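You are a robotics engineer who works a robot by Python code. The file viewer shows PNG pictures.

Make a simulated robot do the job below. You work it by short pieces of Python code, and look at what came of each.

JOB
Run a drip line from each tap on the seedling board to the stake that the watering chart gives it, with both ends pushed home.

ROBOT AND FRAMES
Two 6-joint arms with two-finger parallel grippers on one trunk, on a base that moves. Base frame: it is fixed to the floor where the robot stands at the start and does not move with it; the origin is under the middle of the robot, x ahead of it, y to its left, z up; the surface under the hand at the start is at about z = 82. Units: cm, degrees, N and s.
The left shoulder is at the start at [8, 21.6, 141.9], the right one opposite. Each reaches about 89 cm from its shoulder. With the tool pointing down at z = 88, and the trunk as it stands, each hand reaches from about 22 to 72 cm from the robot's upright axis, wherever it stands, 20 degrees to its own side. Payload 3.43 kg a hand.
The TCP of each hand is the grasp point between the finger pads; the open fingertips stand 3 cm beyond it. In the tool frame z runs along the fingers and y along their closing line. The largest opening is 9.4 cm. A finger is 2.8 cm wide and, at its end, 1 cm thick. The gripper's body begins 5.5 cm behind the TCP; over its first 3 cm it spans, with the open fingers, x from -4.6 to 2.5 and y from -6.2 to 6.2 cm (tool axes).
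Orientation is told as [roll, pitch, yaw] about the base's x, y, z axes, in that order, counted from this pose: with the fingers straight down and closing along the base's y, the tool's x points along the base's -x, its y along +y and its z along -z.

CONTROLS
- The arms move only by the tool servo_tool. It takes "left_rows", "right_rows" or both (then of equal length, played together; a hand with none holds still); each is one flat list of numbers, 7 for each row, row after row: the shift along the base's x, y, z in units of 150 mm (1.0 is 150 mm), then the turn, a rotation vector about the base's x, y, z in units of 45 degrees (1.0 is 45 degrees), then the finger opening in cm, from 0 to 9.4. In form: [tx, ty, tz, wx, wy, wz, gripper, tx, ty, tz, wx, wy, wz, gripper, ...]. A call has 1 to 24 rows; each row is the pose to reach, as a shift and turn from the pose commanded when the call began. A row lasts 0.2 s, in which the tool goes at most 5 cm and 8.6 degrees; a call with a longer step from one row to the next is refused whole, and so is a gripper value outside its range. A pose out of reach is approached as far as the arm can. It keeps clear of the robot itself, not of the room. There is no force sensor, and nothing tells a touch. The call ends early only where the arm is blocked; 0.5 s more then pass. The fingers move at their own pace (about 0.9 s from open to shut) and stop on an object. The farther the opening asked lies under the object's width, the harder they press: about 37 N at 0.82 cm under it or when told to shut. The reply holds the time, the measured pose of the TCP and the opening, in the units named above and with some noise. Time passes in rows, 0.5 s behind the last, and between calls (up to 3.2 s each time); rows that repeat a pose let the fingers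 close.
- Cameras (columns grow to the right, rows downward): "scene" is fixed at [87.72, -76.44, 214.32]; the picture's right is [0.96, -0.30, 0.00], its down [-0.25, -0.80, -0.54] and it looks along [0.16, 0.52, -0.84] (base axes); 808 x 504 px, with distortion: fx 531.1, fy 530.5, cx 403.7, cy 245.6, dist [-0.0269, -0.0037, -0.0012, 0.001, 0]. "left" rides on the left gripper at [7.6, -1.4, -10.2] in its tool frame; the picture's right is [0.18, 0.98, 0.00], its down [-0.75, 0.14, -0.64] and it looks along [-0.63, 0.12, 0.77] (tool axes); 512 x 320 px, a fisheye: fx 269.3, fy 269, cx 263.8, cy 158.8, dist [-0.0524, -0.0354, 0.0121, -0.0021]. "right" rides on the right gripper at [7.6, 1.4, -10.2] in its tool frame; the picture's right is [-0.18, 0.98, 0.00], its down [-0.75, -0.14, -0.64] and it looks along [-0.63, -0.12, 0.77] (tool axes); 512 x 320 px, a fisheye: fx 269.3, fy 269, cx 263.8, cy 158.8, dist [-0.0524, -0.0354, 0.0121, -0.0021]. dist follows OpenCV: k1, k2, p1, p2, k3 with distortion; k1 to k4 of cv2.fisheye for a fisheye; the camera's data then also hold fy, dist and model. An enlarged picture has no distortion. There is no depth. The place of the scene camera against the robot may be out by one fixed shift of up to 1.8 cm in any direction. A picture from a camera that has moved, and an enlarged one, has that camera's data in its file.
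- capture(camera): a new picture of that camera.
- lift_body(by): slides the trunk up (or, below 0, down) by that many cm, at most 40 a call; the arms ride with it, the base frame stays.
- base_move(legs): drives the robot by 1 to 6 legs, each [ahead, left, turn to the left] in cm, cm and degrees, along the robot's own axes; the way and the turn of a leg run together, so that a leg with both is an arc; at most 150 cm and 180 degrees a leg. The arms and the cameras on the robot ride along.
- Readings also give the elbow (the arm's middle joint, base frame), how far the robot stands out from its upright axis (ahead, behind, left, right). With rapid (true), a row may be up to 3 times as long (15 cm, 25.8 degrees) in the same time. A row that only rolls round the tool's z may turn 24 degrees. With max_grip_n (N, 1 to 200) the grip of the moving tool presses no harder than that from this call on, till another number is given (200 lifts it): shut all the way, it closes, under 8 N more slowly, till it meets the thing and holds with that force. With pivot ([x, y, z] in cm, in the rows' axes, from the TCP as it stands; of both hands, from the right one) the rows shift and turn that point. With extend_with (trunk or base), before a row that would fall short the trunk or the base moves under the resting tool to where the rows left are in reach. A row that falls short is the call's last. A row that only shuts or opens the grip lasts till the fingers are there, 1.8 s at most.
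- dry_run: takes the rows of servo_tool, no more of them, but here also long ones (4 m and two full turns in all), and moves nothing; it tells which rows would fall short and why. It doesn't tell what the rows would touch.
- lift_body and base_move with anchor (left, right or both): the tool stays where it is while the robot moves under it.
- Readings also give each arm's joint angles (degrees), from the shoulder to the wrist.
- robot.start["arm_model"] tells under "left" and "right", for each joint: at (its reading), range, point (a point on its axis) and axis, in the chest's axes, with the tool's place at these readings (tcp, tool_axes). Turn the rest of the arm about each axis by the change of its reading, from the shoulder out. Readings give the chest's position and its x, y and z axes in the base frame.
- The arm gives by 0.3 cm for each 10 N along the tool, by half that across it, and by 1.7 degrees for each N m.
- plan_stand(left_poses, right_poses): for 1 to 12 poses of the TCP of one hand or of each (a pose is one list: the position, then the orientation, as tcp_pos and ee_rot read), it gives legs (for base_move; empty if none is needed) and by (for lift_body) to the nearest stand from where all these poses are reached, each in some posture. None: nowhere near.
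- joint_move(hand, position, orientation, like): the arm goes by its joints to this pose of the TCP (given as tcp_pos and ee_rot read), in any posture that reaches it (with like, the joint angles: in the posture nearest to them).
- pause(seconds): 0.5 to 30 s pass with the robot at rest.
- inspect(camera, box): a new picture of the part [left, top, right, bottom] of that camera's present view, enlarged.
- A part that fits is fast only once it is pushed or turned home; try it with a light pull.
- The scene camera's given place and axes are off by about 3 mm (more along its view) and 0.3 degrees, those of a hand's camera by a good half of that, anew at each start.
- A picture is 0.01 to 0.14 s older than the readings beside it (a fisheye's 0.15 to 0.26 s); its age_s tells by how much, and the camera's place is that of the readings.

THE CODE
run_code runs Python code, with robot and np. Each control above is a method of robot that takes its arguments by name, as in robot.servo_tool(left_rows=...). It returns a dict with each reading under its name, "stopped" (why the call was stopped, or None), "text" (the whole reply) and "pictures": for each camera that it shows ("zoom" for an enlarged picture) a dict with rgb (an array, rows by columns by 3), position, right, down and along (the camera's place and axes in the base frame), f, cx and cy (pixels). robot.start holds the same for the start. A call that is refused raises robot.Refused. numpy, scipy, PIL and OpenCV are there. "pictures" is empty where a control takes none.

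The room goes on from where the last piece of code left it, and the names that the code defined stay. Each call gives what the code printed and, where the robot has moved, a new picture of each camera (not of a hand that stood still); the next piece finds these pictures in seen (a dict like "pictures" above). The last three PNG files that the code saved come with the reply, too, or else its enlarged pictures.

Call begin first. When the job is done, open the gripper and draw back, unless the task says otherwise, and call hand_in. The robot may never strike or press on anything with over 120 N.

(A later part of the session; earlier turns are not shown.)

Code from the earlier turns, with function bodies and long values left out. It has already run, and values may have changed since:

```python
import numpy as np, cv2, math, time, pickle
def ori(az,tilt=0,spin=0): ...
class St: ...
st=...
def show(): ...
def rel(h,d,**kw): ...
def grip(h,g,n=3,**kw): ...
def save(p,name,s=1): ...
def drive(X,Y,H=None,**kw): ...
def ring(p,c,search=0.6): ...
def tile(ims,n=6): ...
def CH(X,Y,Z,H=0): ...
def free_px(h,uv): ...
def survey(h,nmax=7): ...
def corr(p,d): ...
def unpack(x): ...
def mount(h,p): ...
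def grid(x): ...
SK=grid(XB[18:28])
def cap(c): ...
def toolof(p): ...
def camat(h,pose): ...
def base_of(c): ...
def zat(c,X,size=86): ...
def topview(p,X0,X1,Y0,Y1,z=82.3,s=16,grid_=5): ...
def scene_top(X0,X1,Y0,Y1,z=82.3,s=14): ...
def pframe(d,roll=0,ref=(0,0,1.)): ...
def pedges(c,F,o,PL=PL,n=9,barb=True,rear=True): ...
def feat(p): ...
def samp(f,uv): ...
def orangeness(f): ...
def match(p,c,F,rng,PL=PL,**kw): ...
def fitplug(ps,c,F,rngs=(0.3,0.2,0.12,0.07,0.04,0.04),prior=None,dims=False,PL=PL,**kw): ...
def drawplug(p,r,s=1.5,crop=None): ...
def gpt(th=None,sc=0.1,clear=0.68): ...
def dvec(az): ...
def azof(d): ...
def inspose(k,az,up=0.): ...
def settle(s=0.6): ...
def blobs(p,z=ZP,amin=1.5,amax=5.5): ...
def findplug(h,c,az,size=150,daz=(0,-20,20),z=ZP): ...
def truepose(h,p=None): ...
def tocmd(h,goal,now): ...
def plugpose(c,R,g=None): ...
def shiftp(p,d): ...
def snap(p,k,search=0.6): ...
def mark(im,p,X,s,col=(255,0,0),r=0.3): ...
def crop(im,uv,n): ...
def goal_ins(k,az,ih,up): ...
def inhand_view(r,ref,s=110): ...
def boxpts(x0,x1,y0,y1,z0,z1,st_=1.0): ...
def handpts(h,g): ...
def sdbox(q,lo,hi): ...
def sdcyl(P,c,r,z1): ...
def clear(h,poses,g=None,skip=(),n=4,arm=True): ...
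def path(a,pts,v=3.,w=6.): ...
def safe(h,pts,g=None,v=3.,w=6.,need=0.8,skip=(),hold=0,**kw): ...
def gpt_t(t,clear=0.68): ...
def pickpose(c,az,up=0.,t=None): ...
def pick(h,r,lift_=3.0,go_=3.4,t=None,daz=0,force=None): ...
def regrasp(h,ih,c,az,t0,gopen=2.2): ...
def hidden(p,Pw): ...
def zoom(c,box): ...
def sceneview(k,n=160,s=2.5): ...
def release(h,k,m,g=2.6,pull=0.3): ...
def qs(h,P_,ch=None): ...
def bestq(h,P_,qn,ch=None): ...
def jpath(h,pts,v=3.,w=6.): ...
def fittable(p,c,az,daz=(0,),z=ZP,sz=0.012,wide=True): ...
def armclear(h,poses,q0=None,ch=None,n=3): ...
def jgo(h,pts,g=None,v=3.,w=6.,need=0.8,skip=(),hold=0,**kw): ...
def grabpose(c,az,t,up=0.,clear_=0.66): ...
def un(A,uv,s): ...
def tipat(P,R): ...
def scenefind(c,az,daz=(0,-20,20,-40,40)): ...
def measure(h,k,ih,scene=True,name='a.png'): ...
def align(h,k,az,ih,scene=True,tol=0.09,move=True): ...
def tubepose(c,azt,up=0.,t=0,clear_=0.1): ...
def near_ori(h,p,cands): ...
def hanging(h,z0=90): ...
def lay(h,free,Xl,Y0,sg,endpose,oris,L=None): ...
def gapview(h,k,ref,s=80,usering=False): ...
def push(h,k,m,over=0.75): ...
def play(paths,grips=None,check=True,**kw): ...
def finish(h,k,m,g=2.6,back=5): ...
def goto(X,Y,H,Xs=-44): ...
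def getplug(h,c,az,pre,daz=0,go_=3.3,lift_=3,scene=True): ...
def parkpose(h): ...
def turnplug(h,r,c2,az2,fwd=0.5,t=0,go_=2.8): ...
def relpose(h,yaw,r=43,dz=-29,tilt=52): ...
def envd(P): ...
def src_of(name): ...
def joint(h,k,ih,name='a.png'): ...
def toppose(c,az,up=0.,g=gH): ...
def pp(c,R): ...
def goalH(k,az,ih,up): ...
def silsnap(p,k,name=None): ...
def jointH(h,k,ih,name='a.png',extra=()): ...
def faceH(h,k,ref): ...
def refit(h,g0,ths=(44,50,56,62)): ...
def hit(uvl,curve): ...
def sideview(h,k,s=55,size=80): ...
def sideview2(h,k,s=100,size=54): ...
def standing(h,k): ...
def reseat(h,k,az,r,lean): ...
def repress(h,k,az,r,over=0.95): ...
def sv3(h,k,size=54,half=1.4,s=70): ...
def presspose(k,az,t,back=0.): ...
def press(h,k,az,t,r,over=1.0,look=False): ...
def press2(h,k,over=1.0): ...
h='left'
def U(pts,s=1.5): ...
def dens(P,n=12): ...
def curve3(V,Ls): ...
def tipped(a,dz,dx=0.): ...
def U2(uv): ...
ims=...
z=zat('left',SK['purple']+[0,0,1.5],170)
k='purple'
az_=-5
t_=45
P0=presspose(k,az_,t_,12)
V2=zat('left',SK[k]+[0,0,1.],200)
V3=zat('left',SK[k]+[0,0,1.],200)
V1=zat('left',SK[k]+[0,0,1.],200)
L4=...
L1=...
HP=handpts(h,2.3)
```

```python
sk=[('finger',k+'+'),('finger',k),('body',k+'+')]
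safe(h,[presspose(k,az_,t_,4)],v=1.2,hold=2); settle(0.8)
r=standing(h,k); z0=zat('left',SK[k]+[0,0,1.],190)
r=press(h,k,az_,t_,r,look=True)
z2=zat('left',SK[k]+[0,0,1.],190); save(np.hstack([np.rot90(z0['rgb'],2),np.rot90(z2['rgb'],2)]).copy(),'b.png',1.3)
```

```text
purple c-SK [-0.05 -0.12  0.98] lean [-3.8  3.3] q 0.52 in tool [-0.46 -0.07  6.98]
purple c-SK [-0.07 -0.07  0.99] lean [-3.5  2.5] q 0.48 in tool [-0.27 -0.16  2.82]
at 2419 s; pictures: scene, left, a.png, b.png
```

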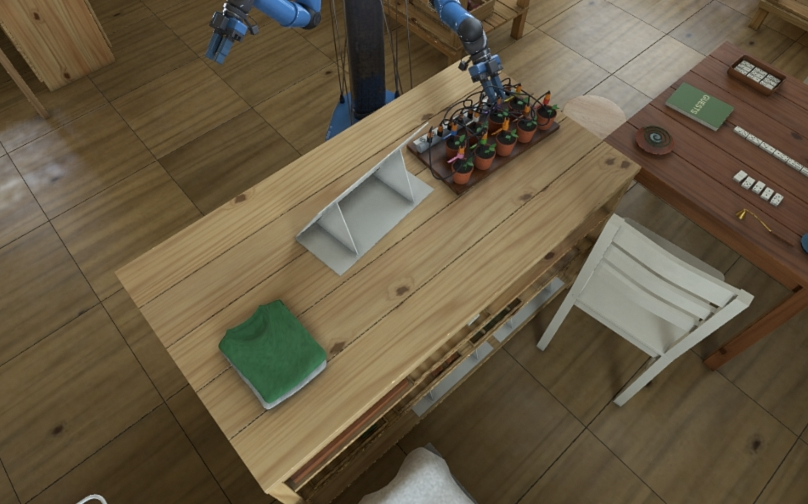

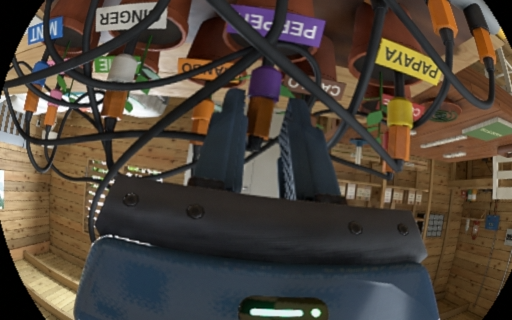

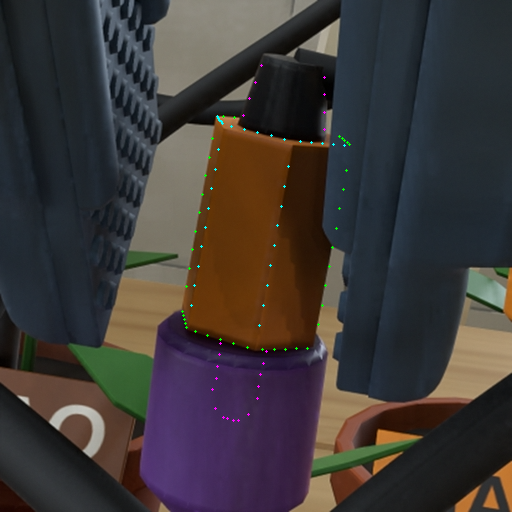

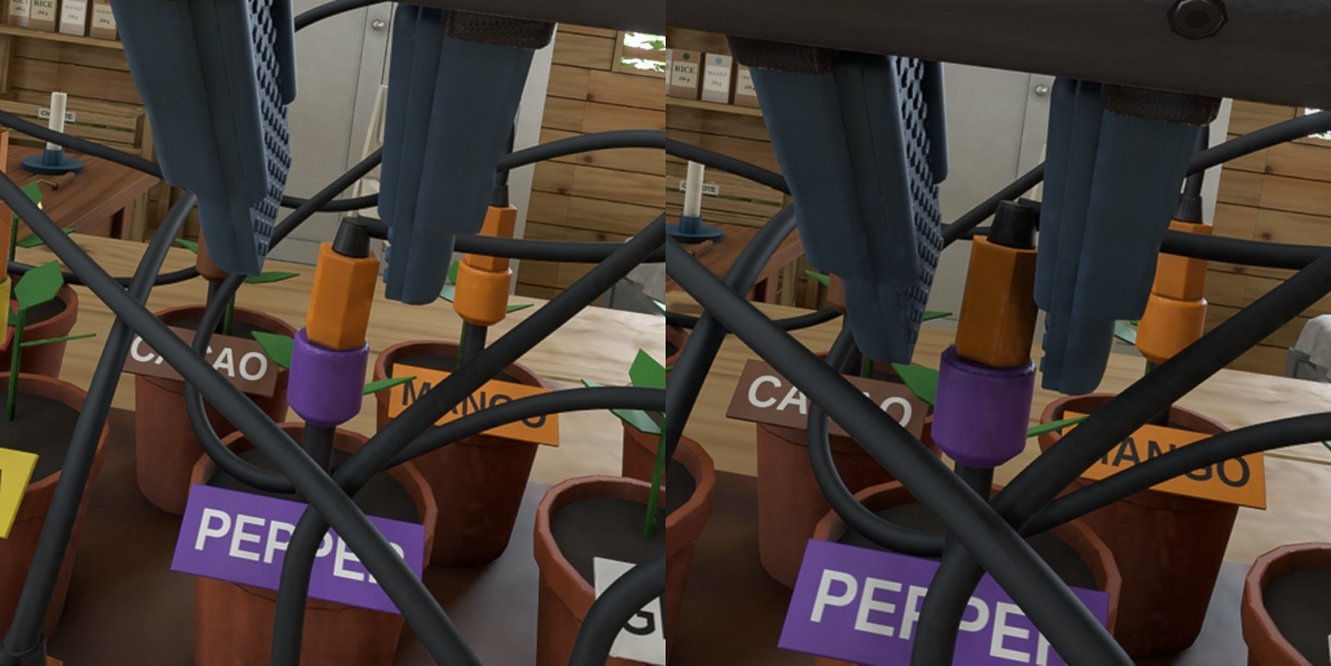

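```python
rel(h,[0,-0.04,0.05],hold=1)
press2(h,k,over=1.0)
r=standing(h,k); save(np.rot90(drawplug(r['p'],r,1),2).copy(),'a.png')
```

```text
gap 1.38
lag [-0.12 -0.14  0.87] went down 0.32
purple c-SK [-0.03 -0.04  1.11] lean [-4.1 -0.3] q 0.51 in tool [-0.68  0.09  2.65]
at 2425 s; pictures: scene, left, b.png, a.png
```

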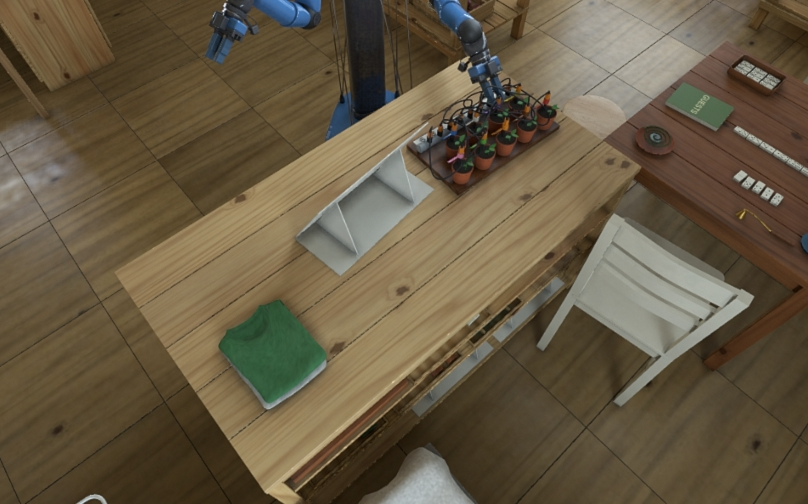

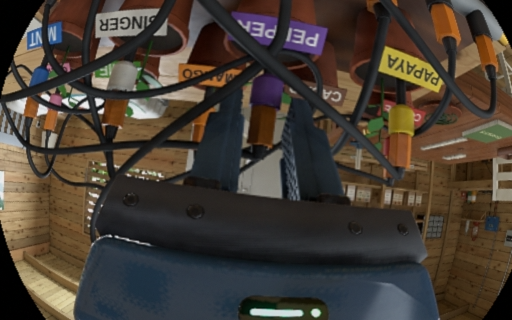

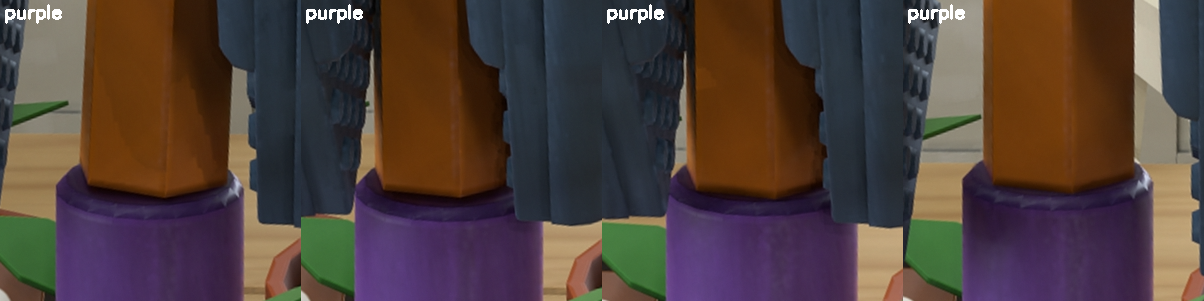

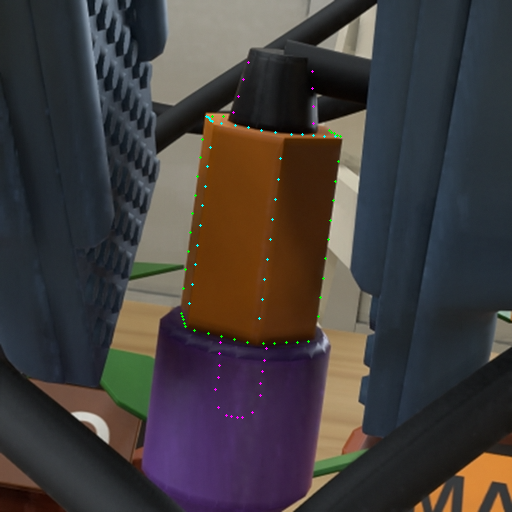

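```python
p,R=st.cmd[h]
safe(h,[(p-R[:,2]*3+[0,0,0.3],R)],v=0.6,hold=0,need=0.1,skip=sk)
safe(h,[(p-R[:,2]*12+[0,0,0.3],R)],v=1.5,hold=1,need=0.1,skip=sk)
jgo(h,[(np.array([14,126,102.]),ori(-8,55)),(np.array([14,133,95.6]),ori(-8,58))],hold=1); grip(h,9,n=2); settle(0.6)
ims=[sv3(h,kk) for kk in ('yellow','red','brown')]
for Y,ks in ((127,('purple','brown','yellow')),(121,('purple','orange','white')),(112,('white','green','blue'))):
    print(qs(h,(np.array([14,Y,95.6]),ori(-8,58))))
    jgo(h,[(np.array([14,Y,95.6]),ori(-8,58))],hold=2); settle(0.8)
    ims+=[sv3(h,kk) for kk in ks]
save(tile(ims,6),'a.png',1.2)
```

```text
[[-22, -15, 120, -34, -57, 40]]
[[-30, -8, 114, -40, -63, 47]]
[[-39, 4, 101, -46, -68, 55]]
at 2439 s; pictures: scene, left, a.png
```

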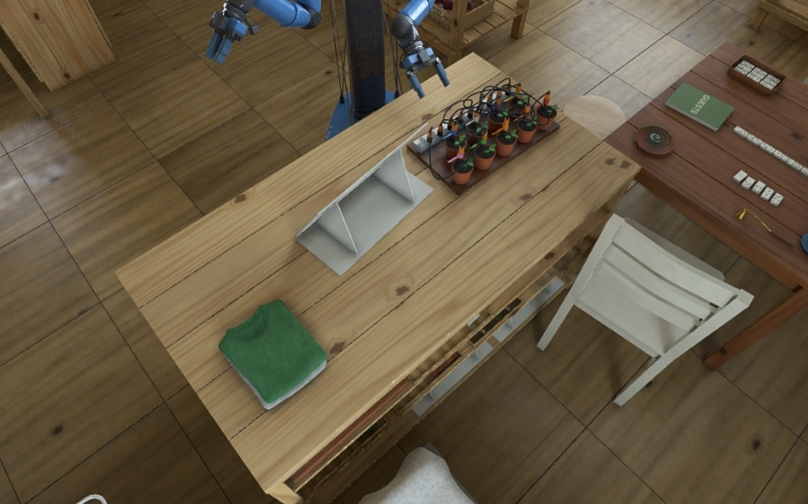

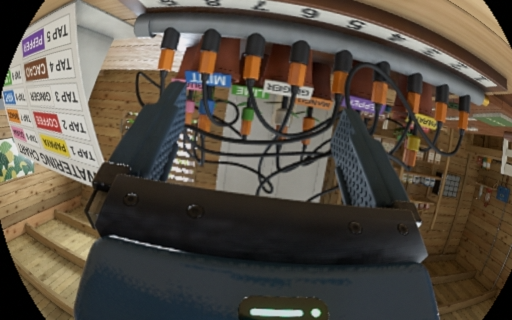

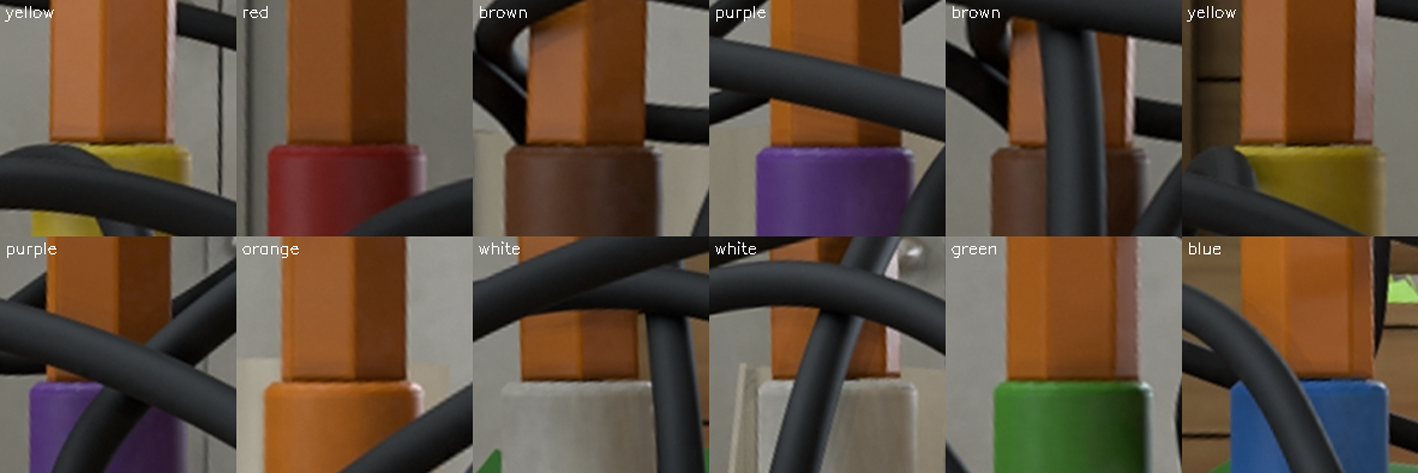

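```python
zc=zoom(h,[0,15,130,200]) if False else None
c_=robot.inspect(camera='left',box=[0,10,180,200])['pictures']['zoom']['rgb']; save(np.rot90(c_,2).copy(),'c.png',1.3)
ims=[]
for Y,ks in ((113,('t6','t7')),(120,('t4','t5')),(133,('t1','t2','t3'))):
    jgo(h,[(np.array([13.5,Y,89.3]),ori(-8,58))],hold=2); settle(0.8)
    ims+=[sideview2(h,kk,s=70) for kk in ks]
save(tile(ims,7),'a.png')
jgo(h,[(np.array([12,126,104.]),ori(-8,52))],hold=1)
for P_ in ((np.array([24,119,122.]),ori(-5,22)),(np.array([20,119,118.]),ori(-5,25))): print(qs(h,P_),clear(h,P_,9))
```

```text
[] [('finger', 'purple+', 23.0, 0), ('finger', 'white+', 23.13, 0), ('finger', 'yellow+', 24.37, 0), ('finger', 'blue+', 24.74, 0)]
[] [('finger', 'purple+', 21.03, 0), ('finger', 'white+', 21.2, 0), ('finger', 'yellow+', 22.64, 0), ('finger', 'blue+', 22.87, 0)]
at 2447 s; pictures: scene, left, c.png, a.png
```

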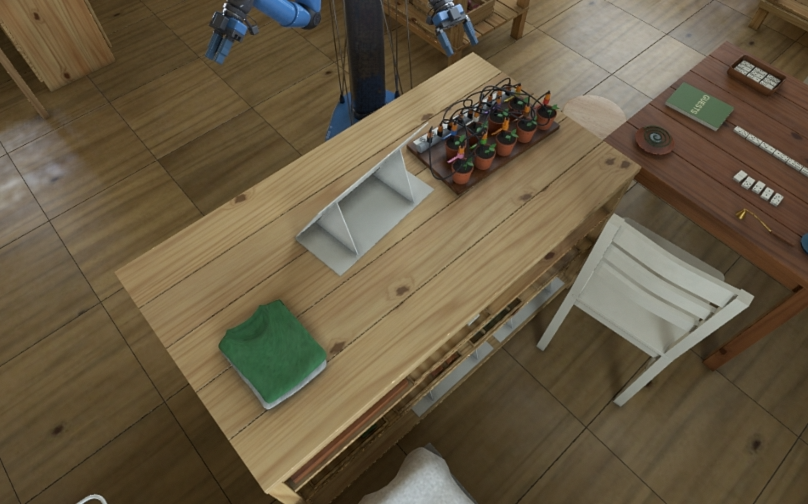

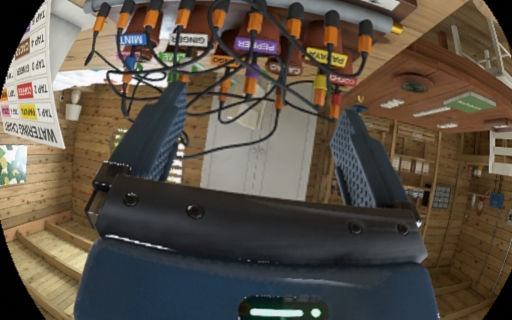

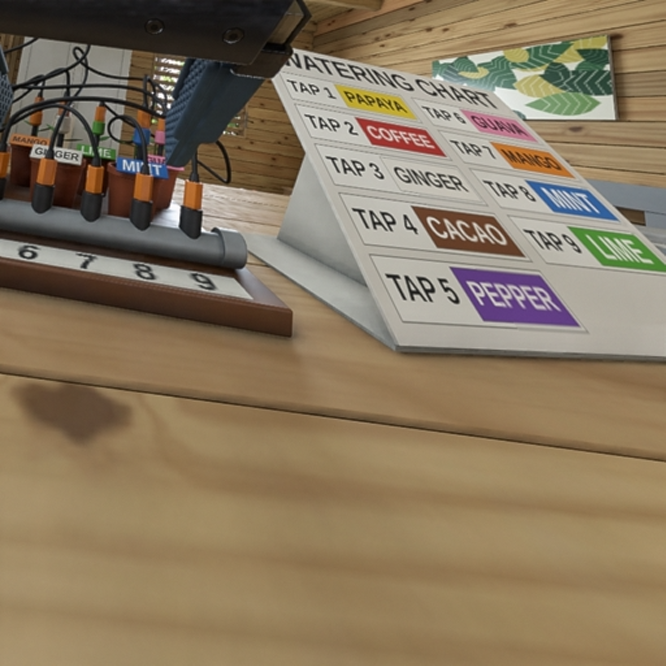

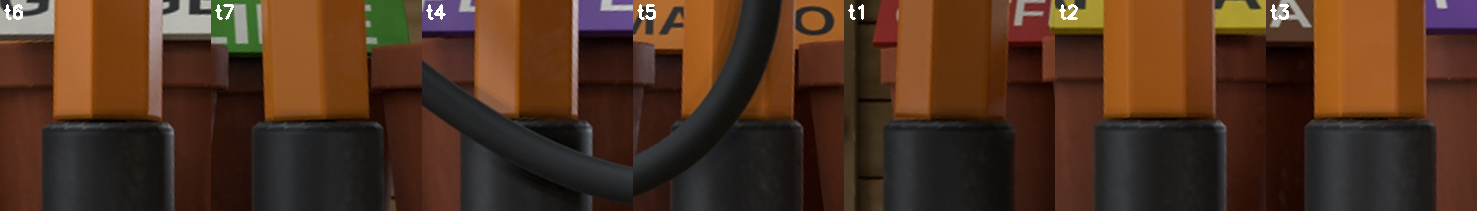

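```python
P_=(np.array([17,120,106.]),ori(-8,30)); print(qs(h,P_),clear(h,P_,9))
jgo(h,[P_],hold=2); settle(0.8)
pa=zat('left',np.array([33,128,94.]),175); pb=zat('left',np.array([33,108,94.]),175)
save(np.rot90(pa['rgb'],2).copy(),'a.png',1.8); save(np.rot90(pb['rgb'],2).copy(),'b.png',1.8)
s_=robot.inspect(camera='scene',box=[400,60,570,200])['pictures']['zoom']['rgb']; save(s_,'c.png',1.3)
```

```text
[[-21, 16, 119, -17, -108, 24]] [('finger', 't4+', 14.19, 0), ('finger', 't3+', 14.35, 0), ('finger', 'purple+', 14.52, 0), ('finger', 't6+', 14.58, 0)]
at 2450 s; pictures: scene, left, a.png, b.png, c.png
```

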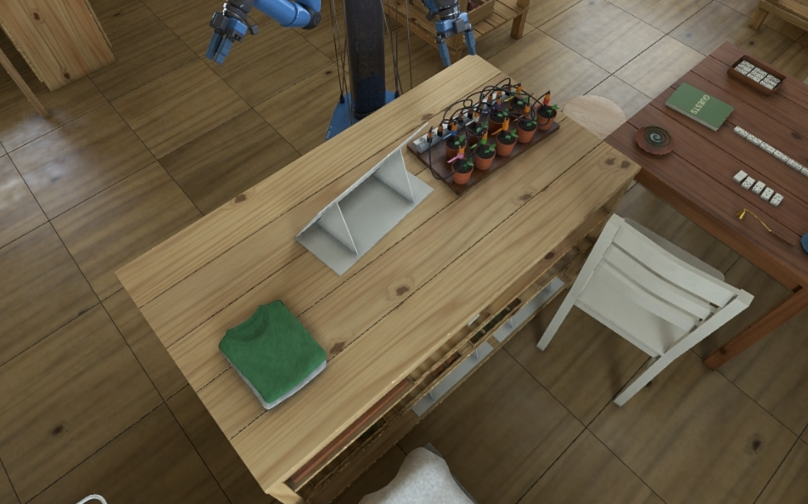

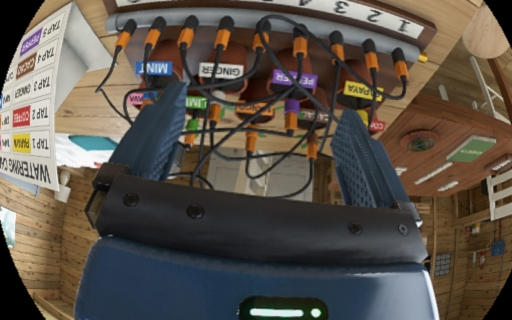

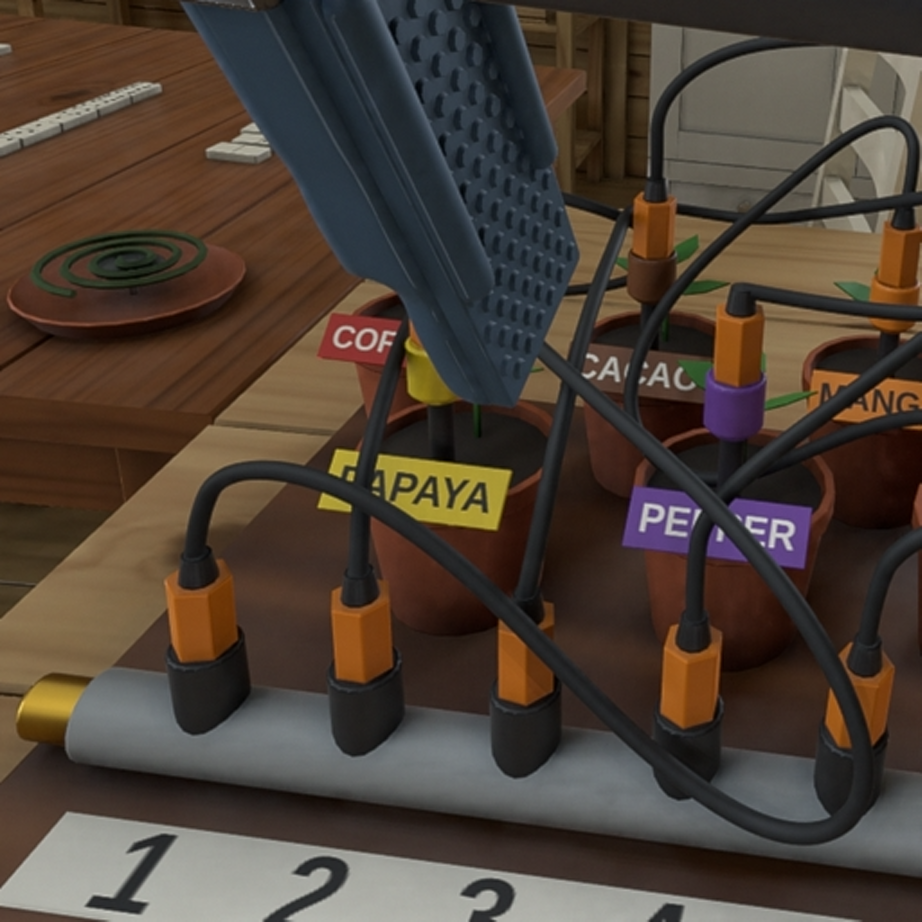

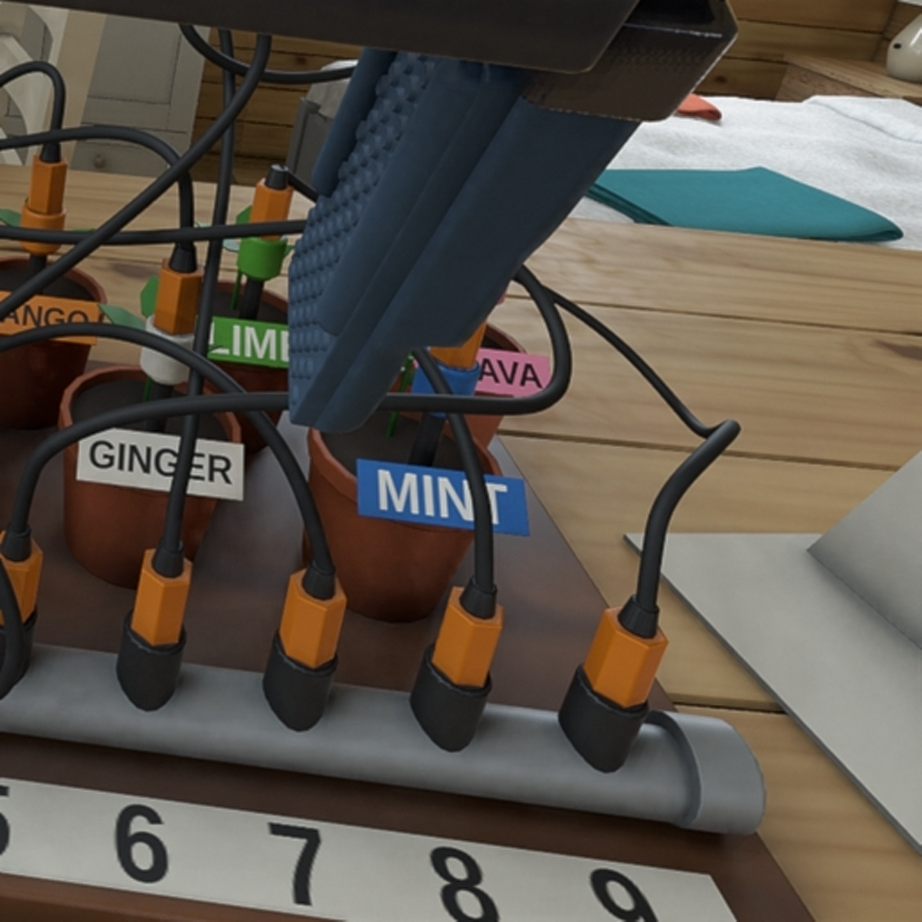

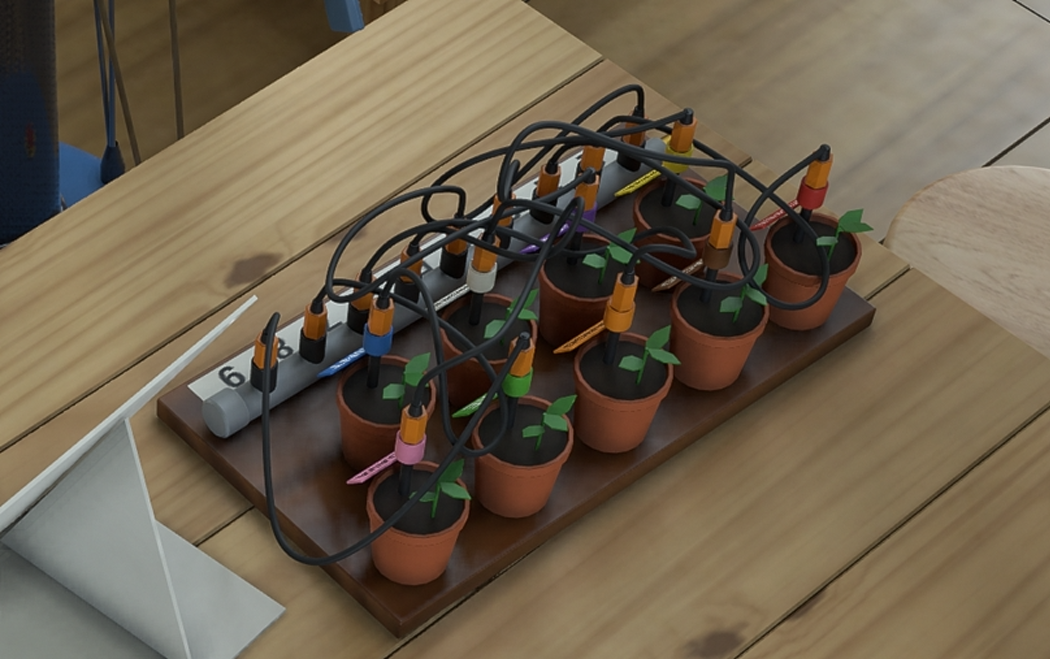

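```python
P_=(np.array([12,124,112.]),ori(-12,52)); print(qs(h,P_),clear(h,P_,9))
jgo(h,[P_],hold=1)
grip('right',9,n=2)
drive(-45,129); settle(3); show()
s0=robot.start['pictures']['scene']['rgb']; s1=robot.capture(camera='scene')['pictures']['scene']['rgb']
save(np.vstack([s0,s1]),'a.png')
d=np.abs(cv2.GaussianBlur(s0,(0,0),1).astype(int)-cv2.GaussianBlur(s1,(0,0),1).astype(int)).max(2)
save(np.dstack([np.clip(d*4,0,255).astype(np.uint8)]*3),'b.png')
```

```text
[[-26, 1, 141, -26, -95, 20]] [('finger', 't3+', 21.5, 0), ('finger', 't2+', 21.76, 0), ('finger', 't4+', 21.99, 0), ('finger', 't5+', 22.39, 0)]
t 2456.8 robot [-44.76 129.09 -20.  ] chest [-44.85 129.29 137.86] stopped None
  left [  4.5  124.03 112.35] z [ 0.77 -0.16 -0.62] x [-0.6   0.13 -0.79] gap 8.99 q [-26.2   2.    0.  141.2 -26.8 -96.1  19.7] err [ 0.29 -0.04 -0.06] 0.14
  right [-32.43  59.9  112.63] z [ 0.21 -0.79 -0.57] x [-0.15  0.55 -0.82] gap 9.0 q [ 55.    7.    0.  133.5   0.  -85.4   0. ] err [ 0.36 -0.14 -0.06] 0.25
at 2457 s; pictures: scene, right, left, a.png, b.png
```

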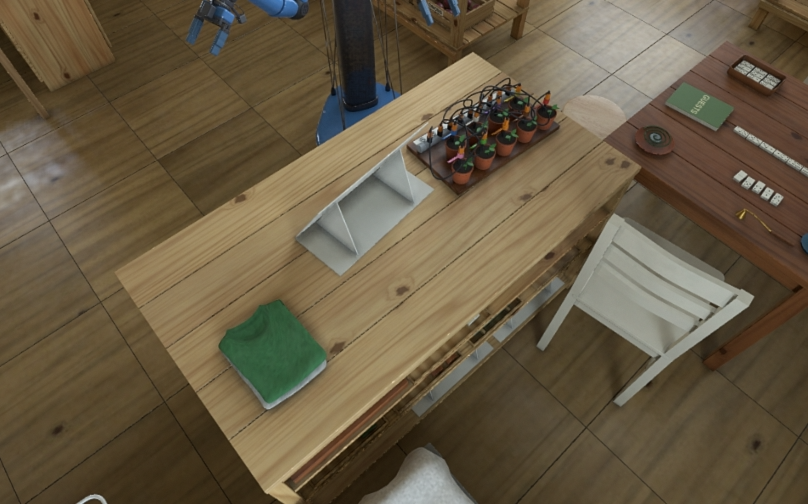

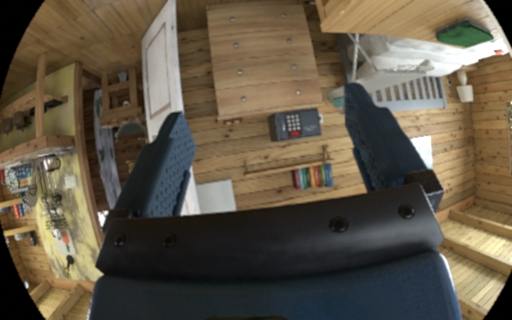

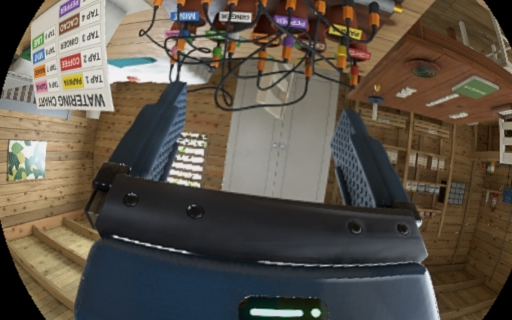

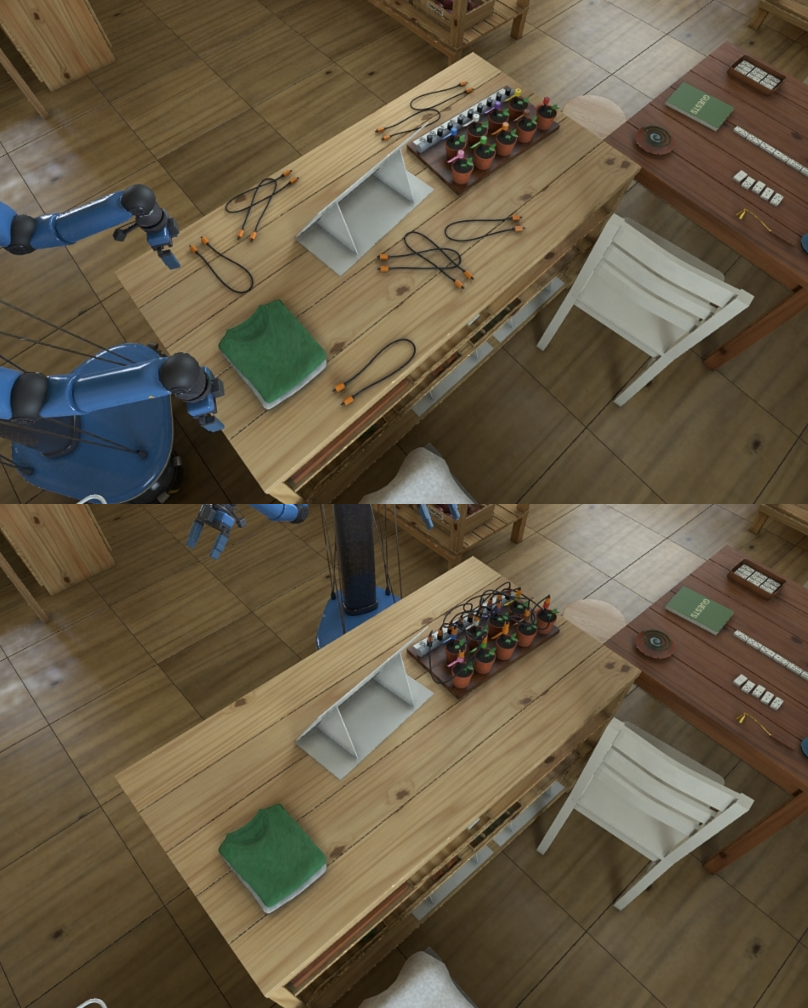

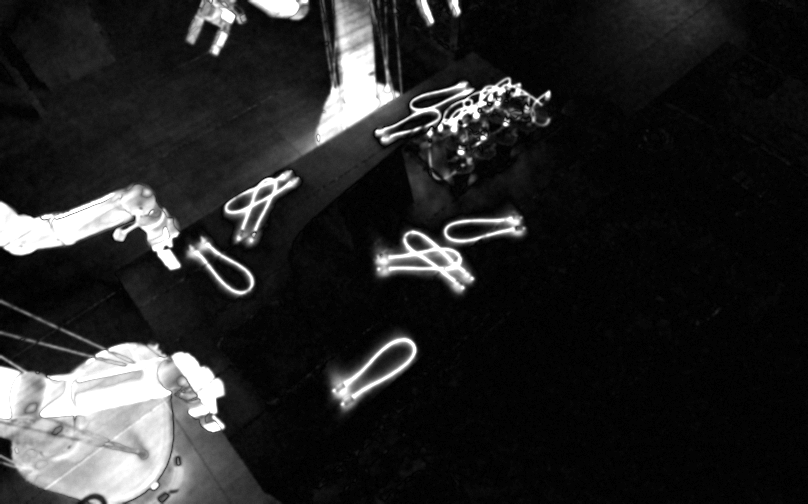

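Request:
hand_in()

```text
Handed in.
```

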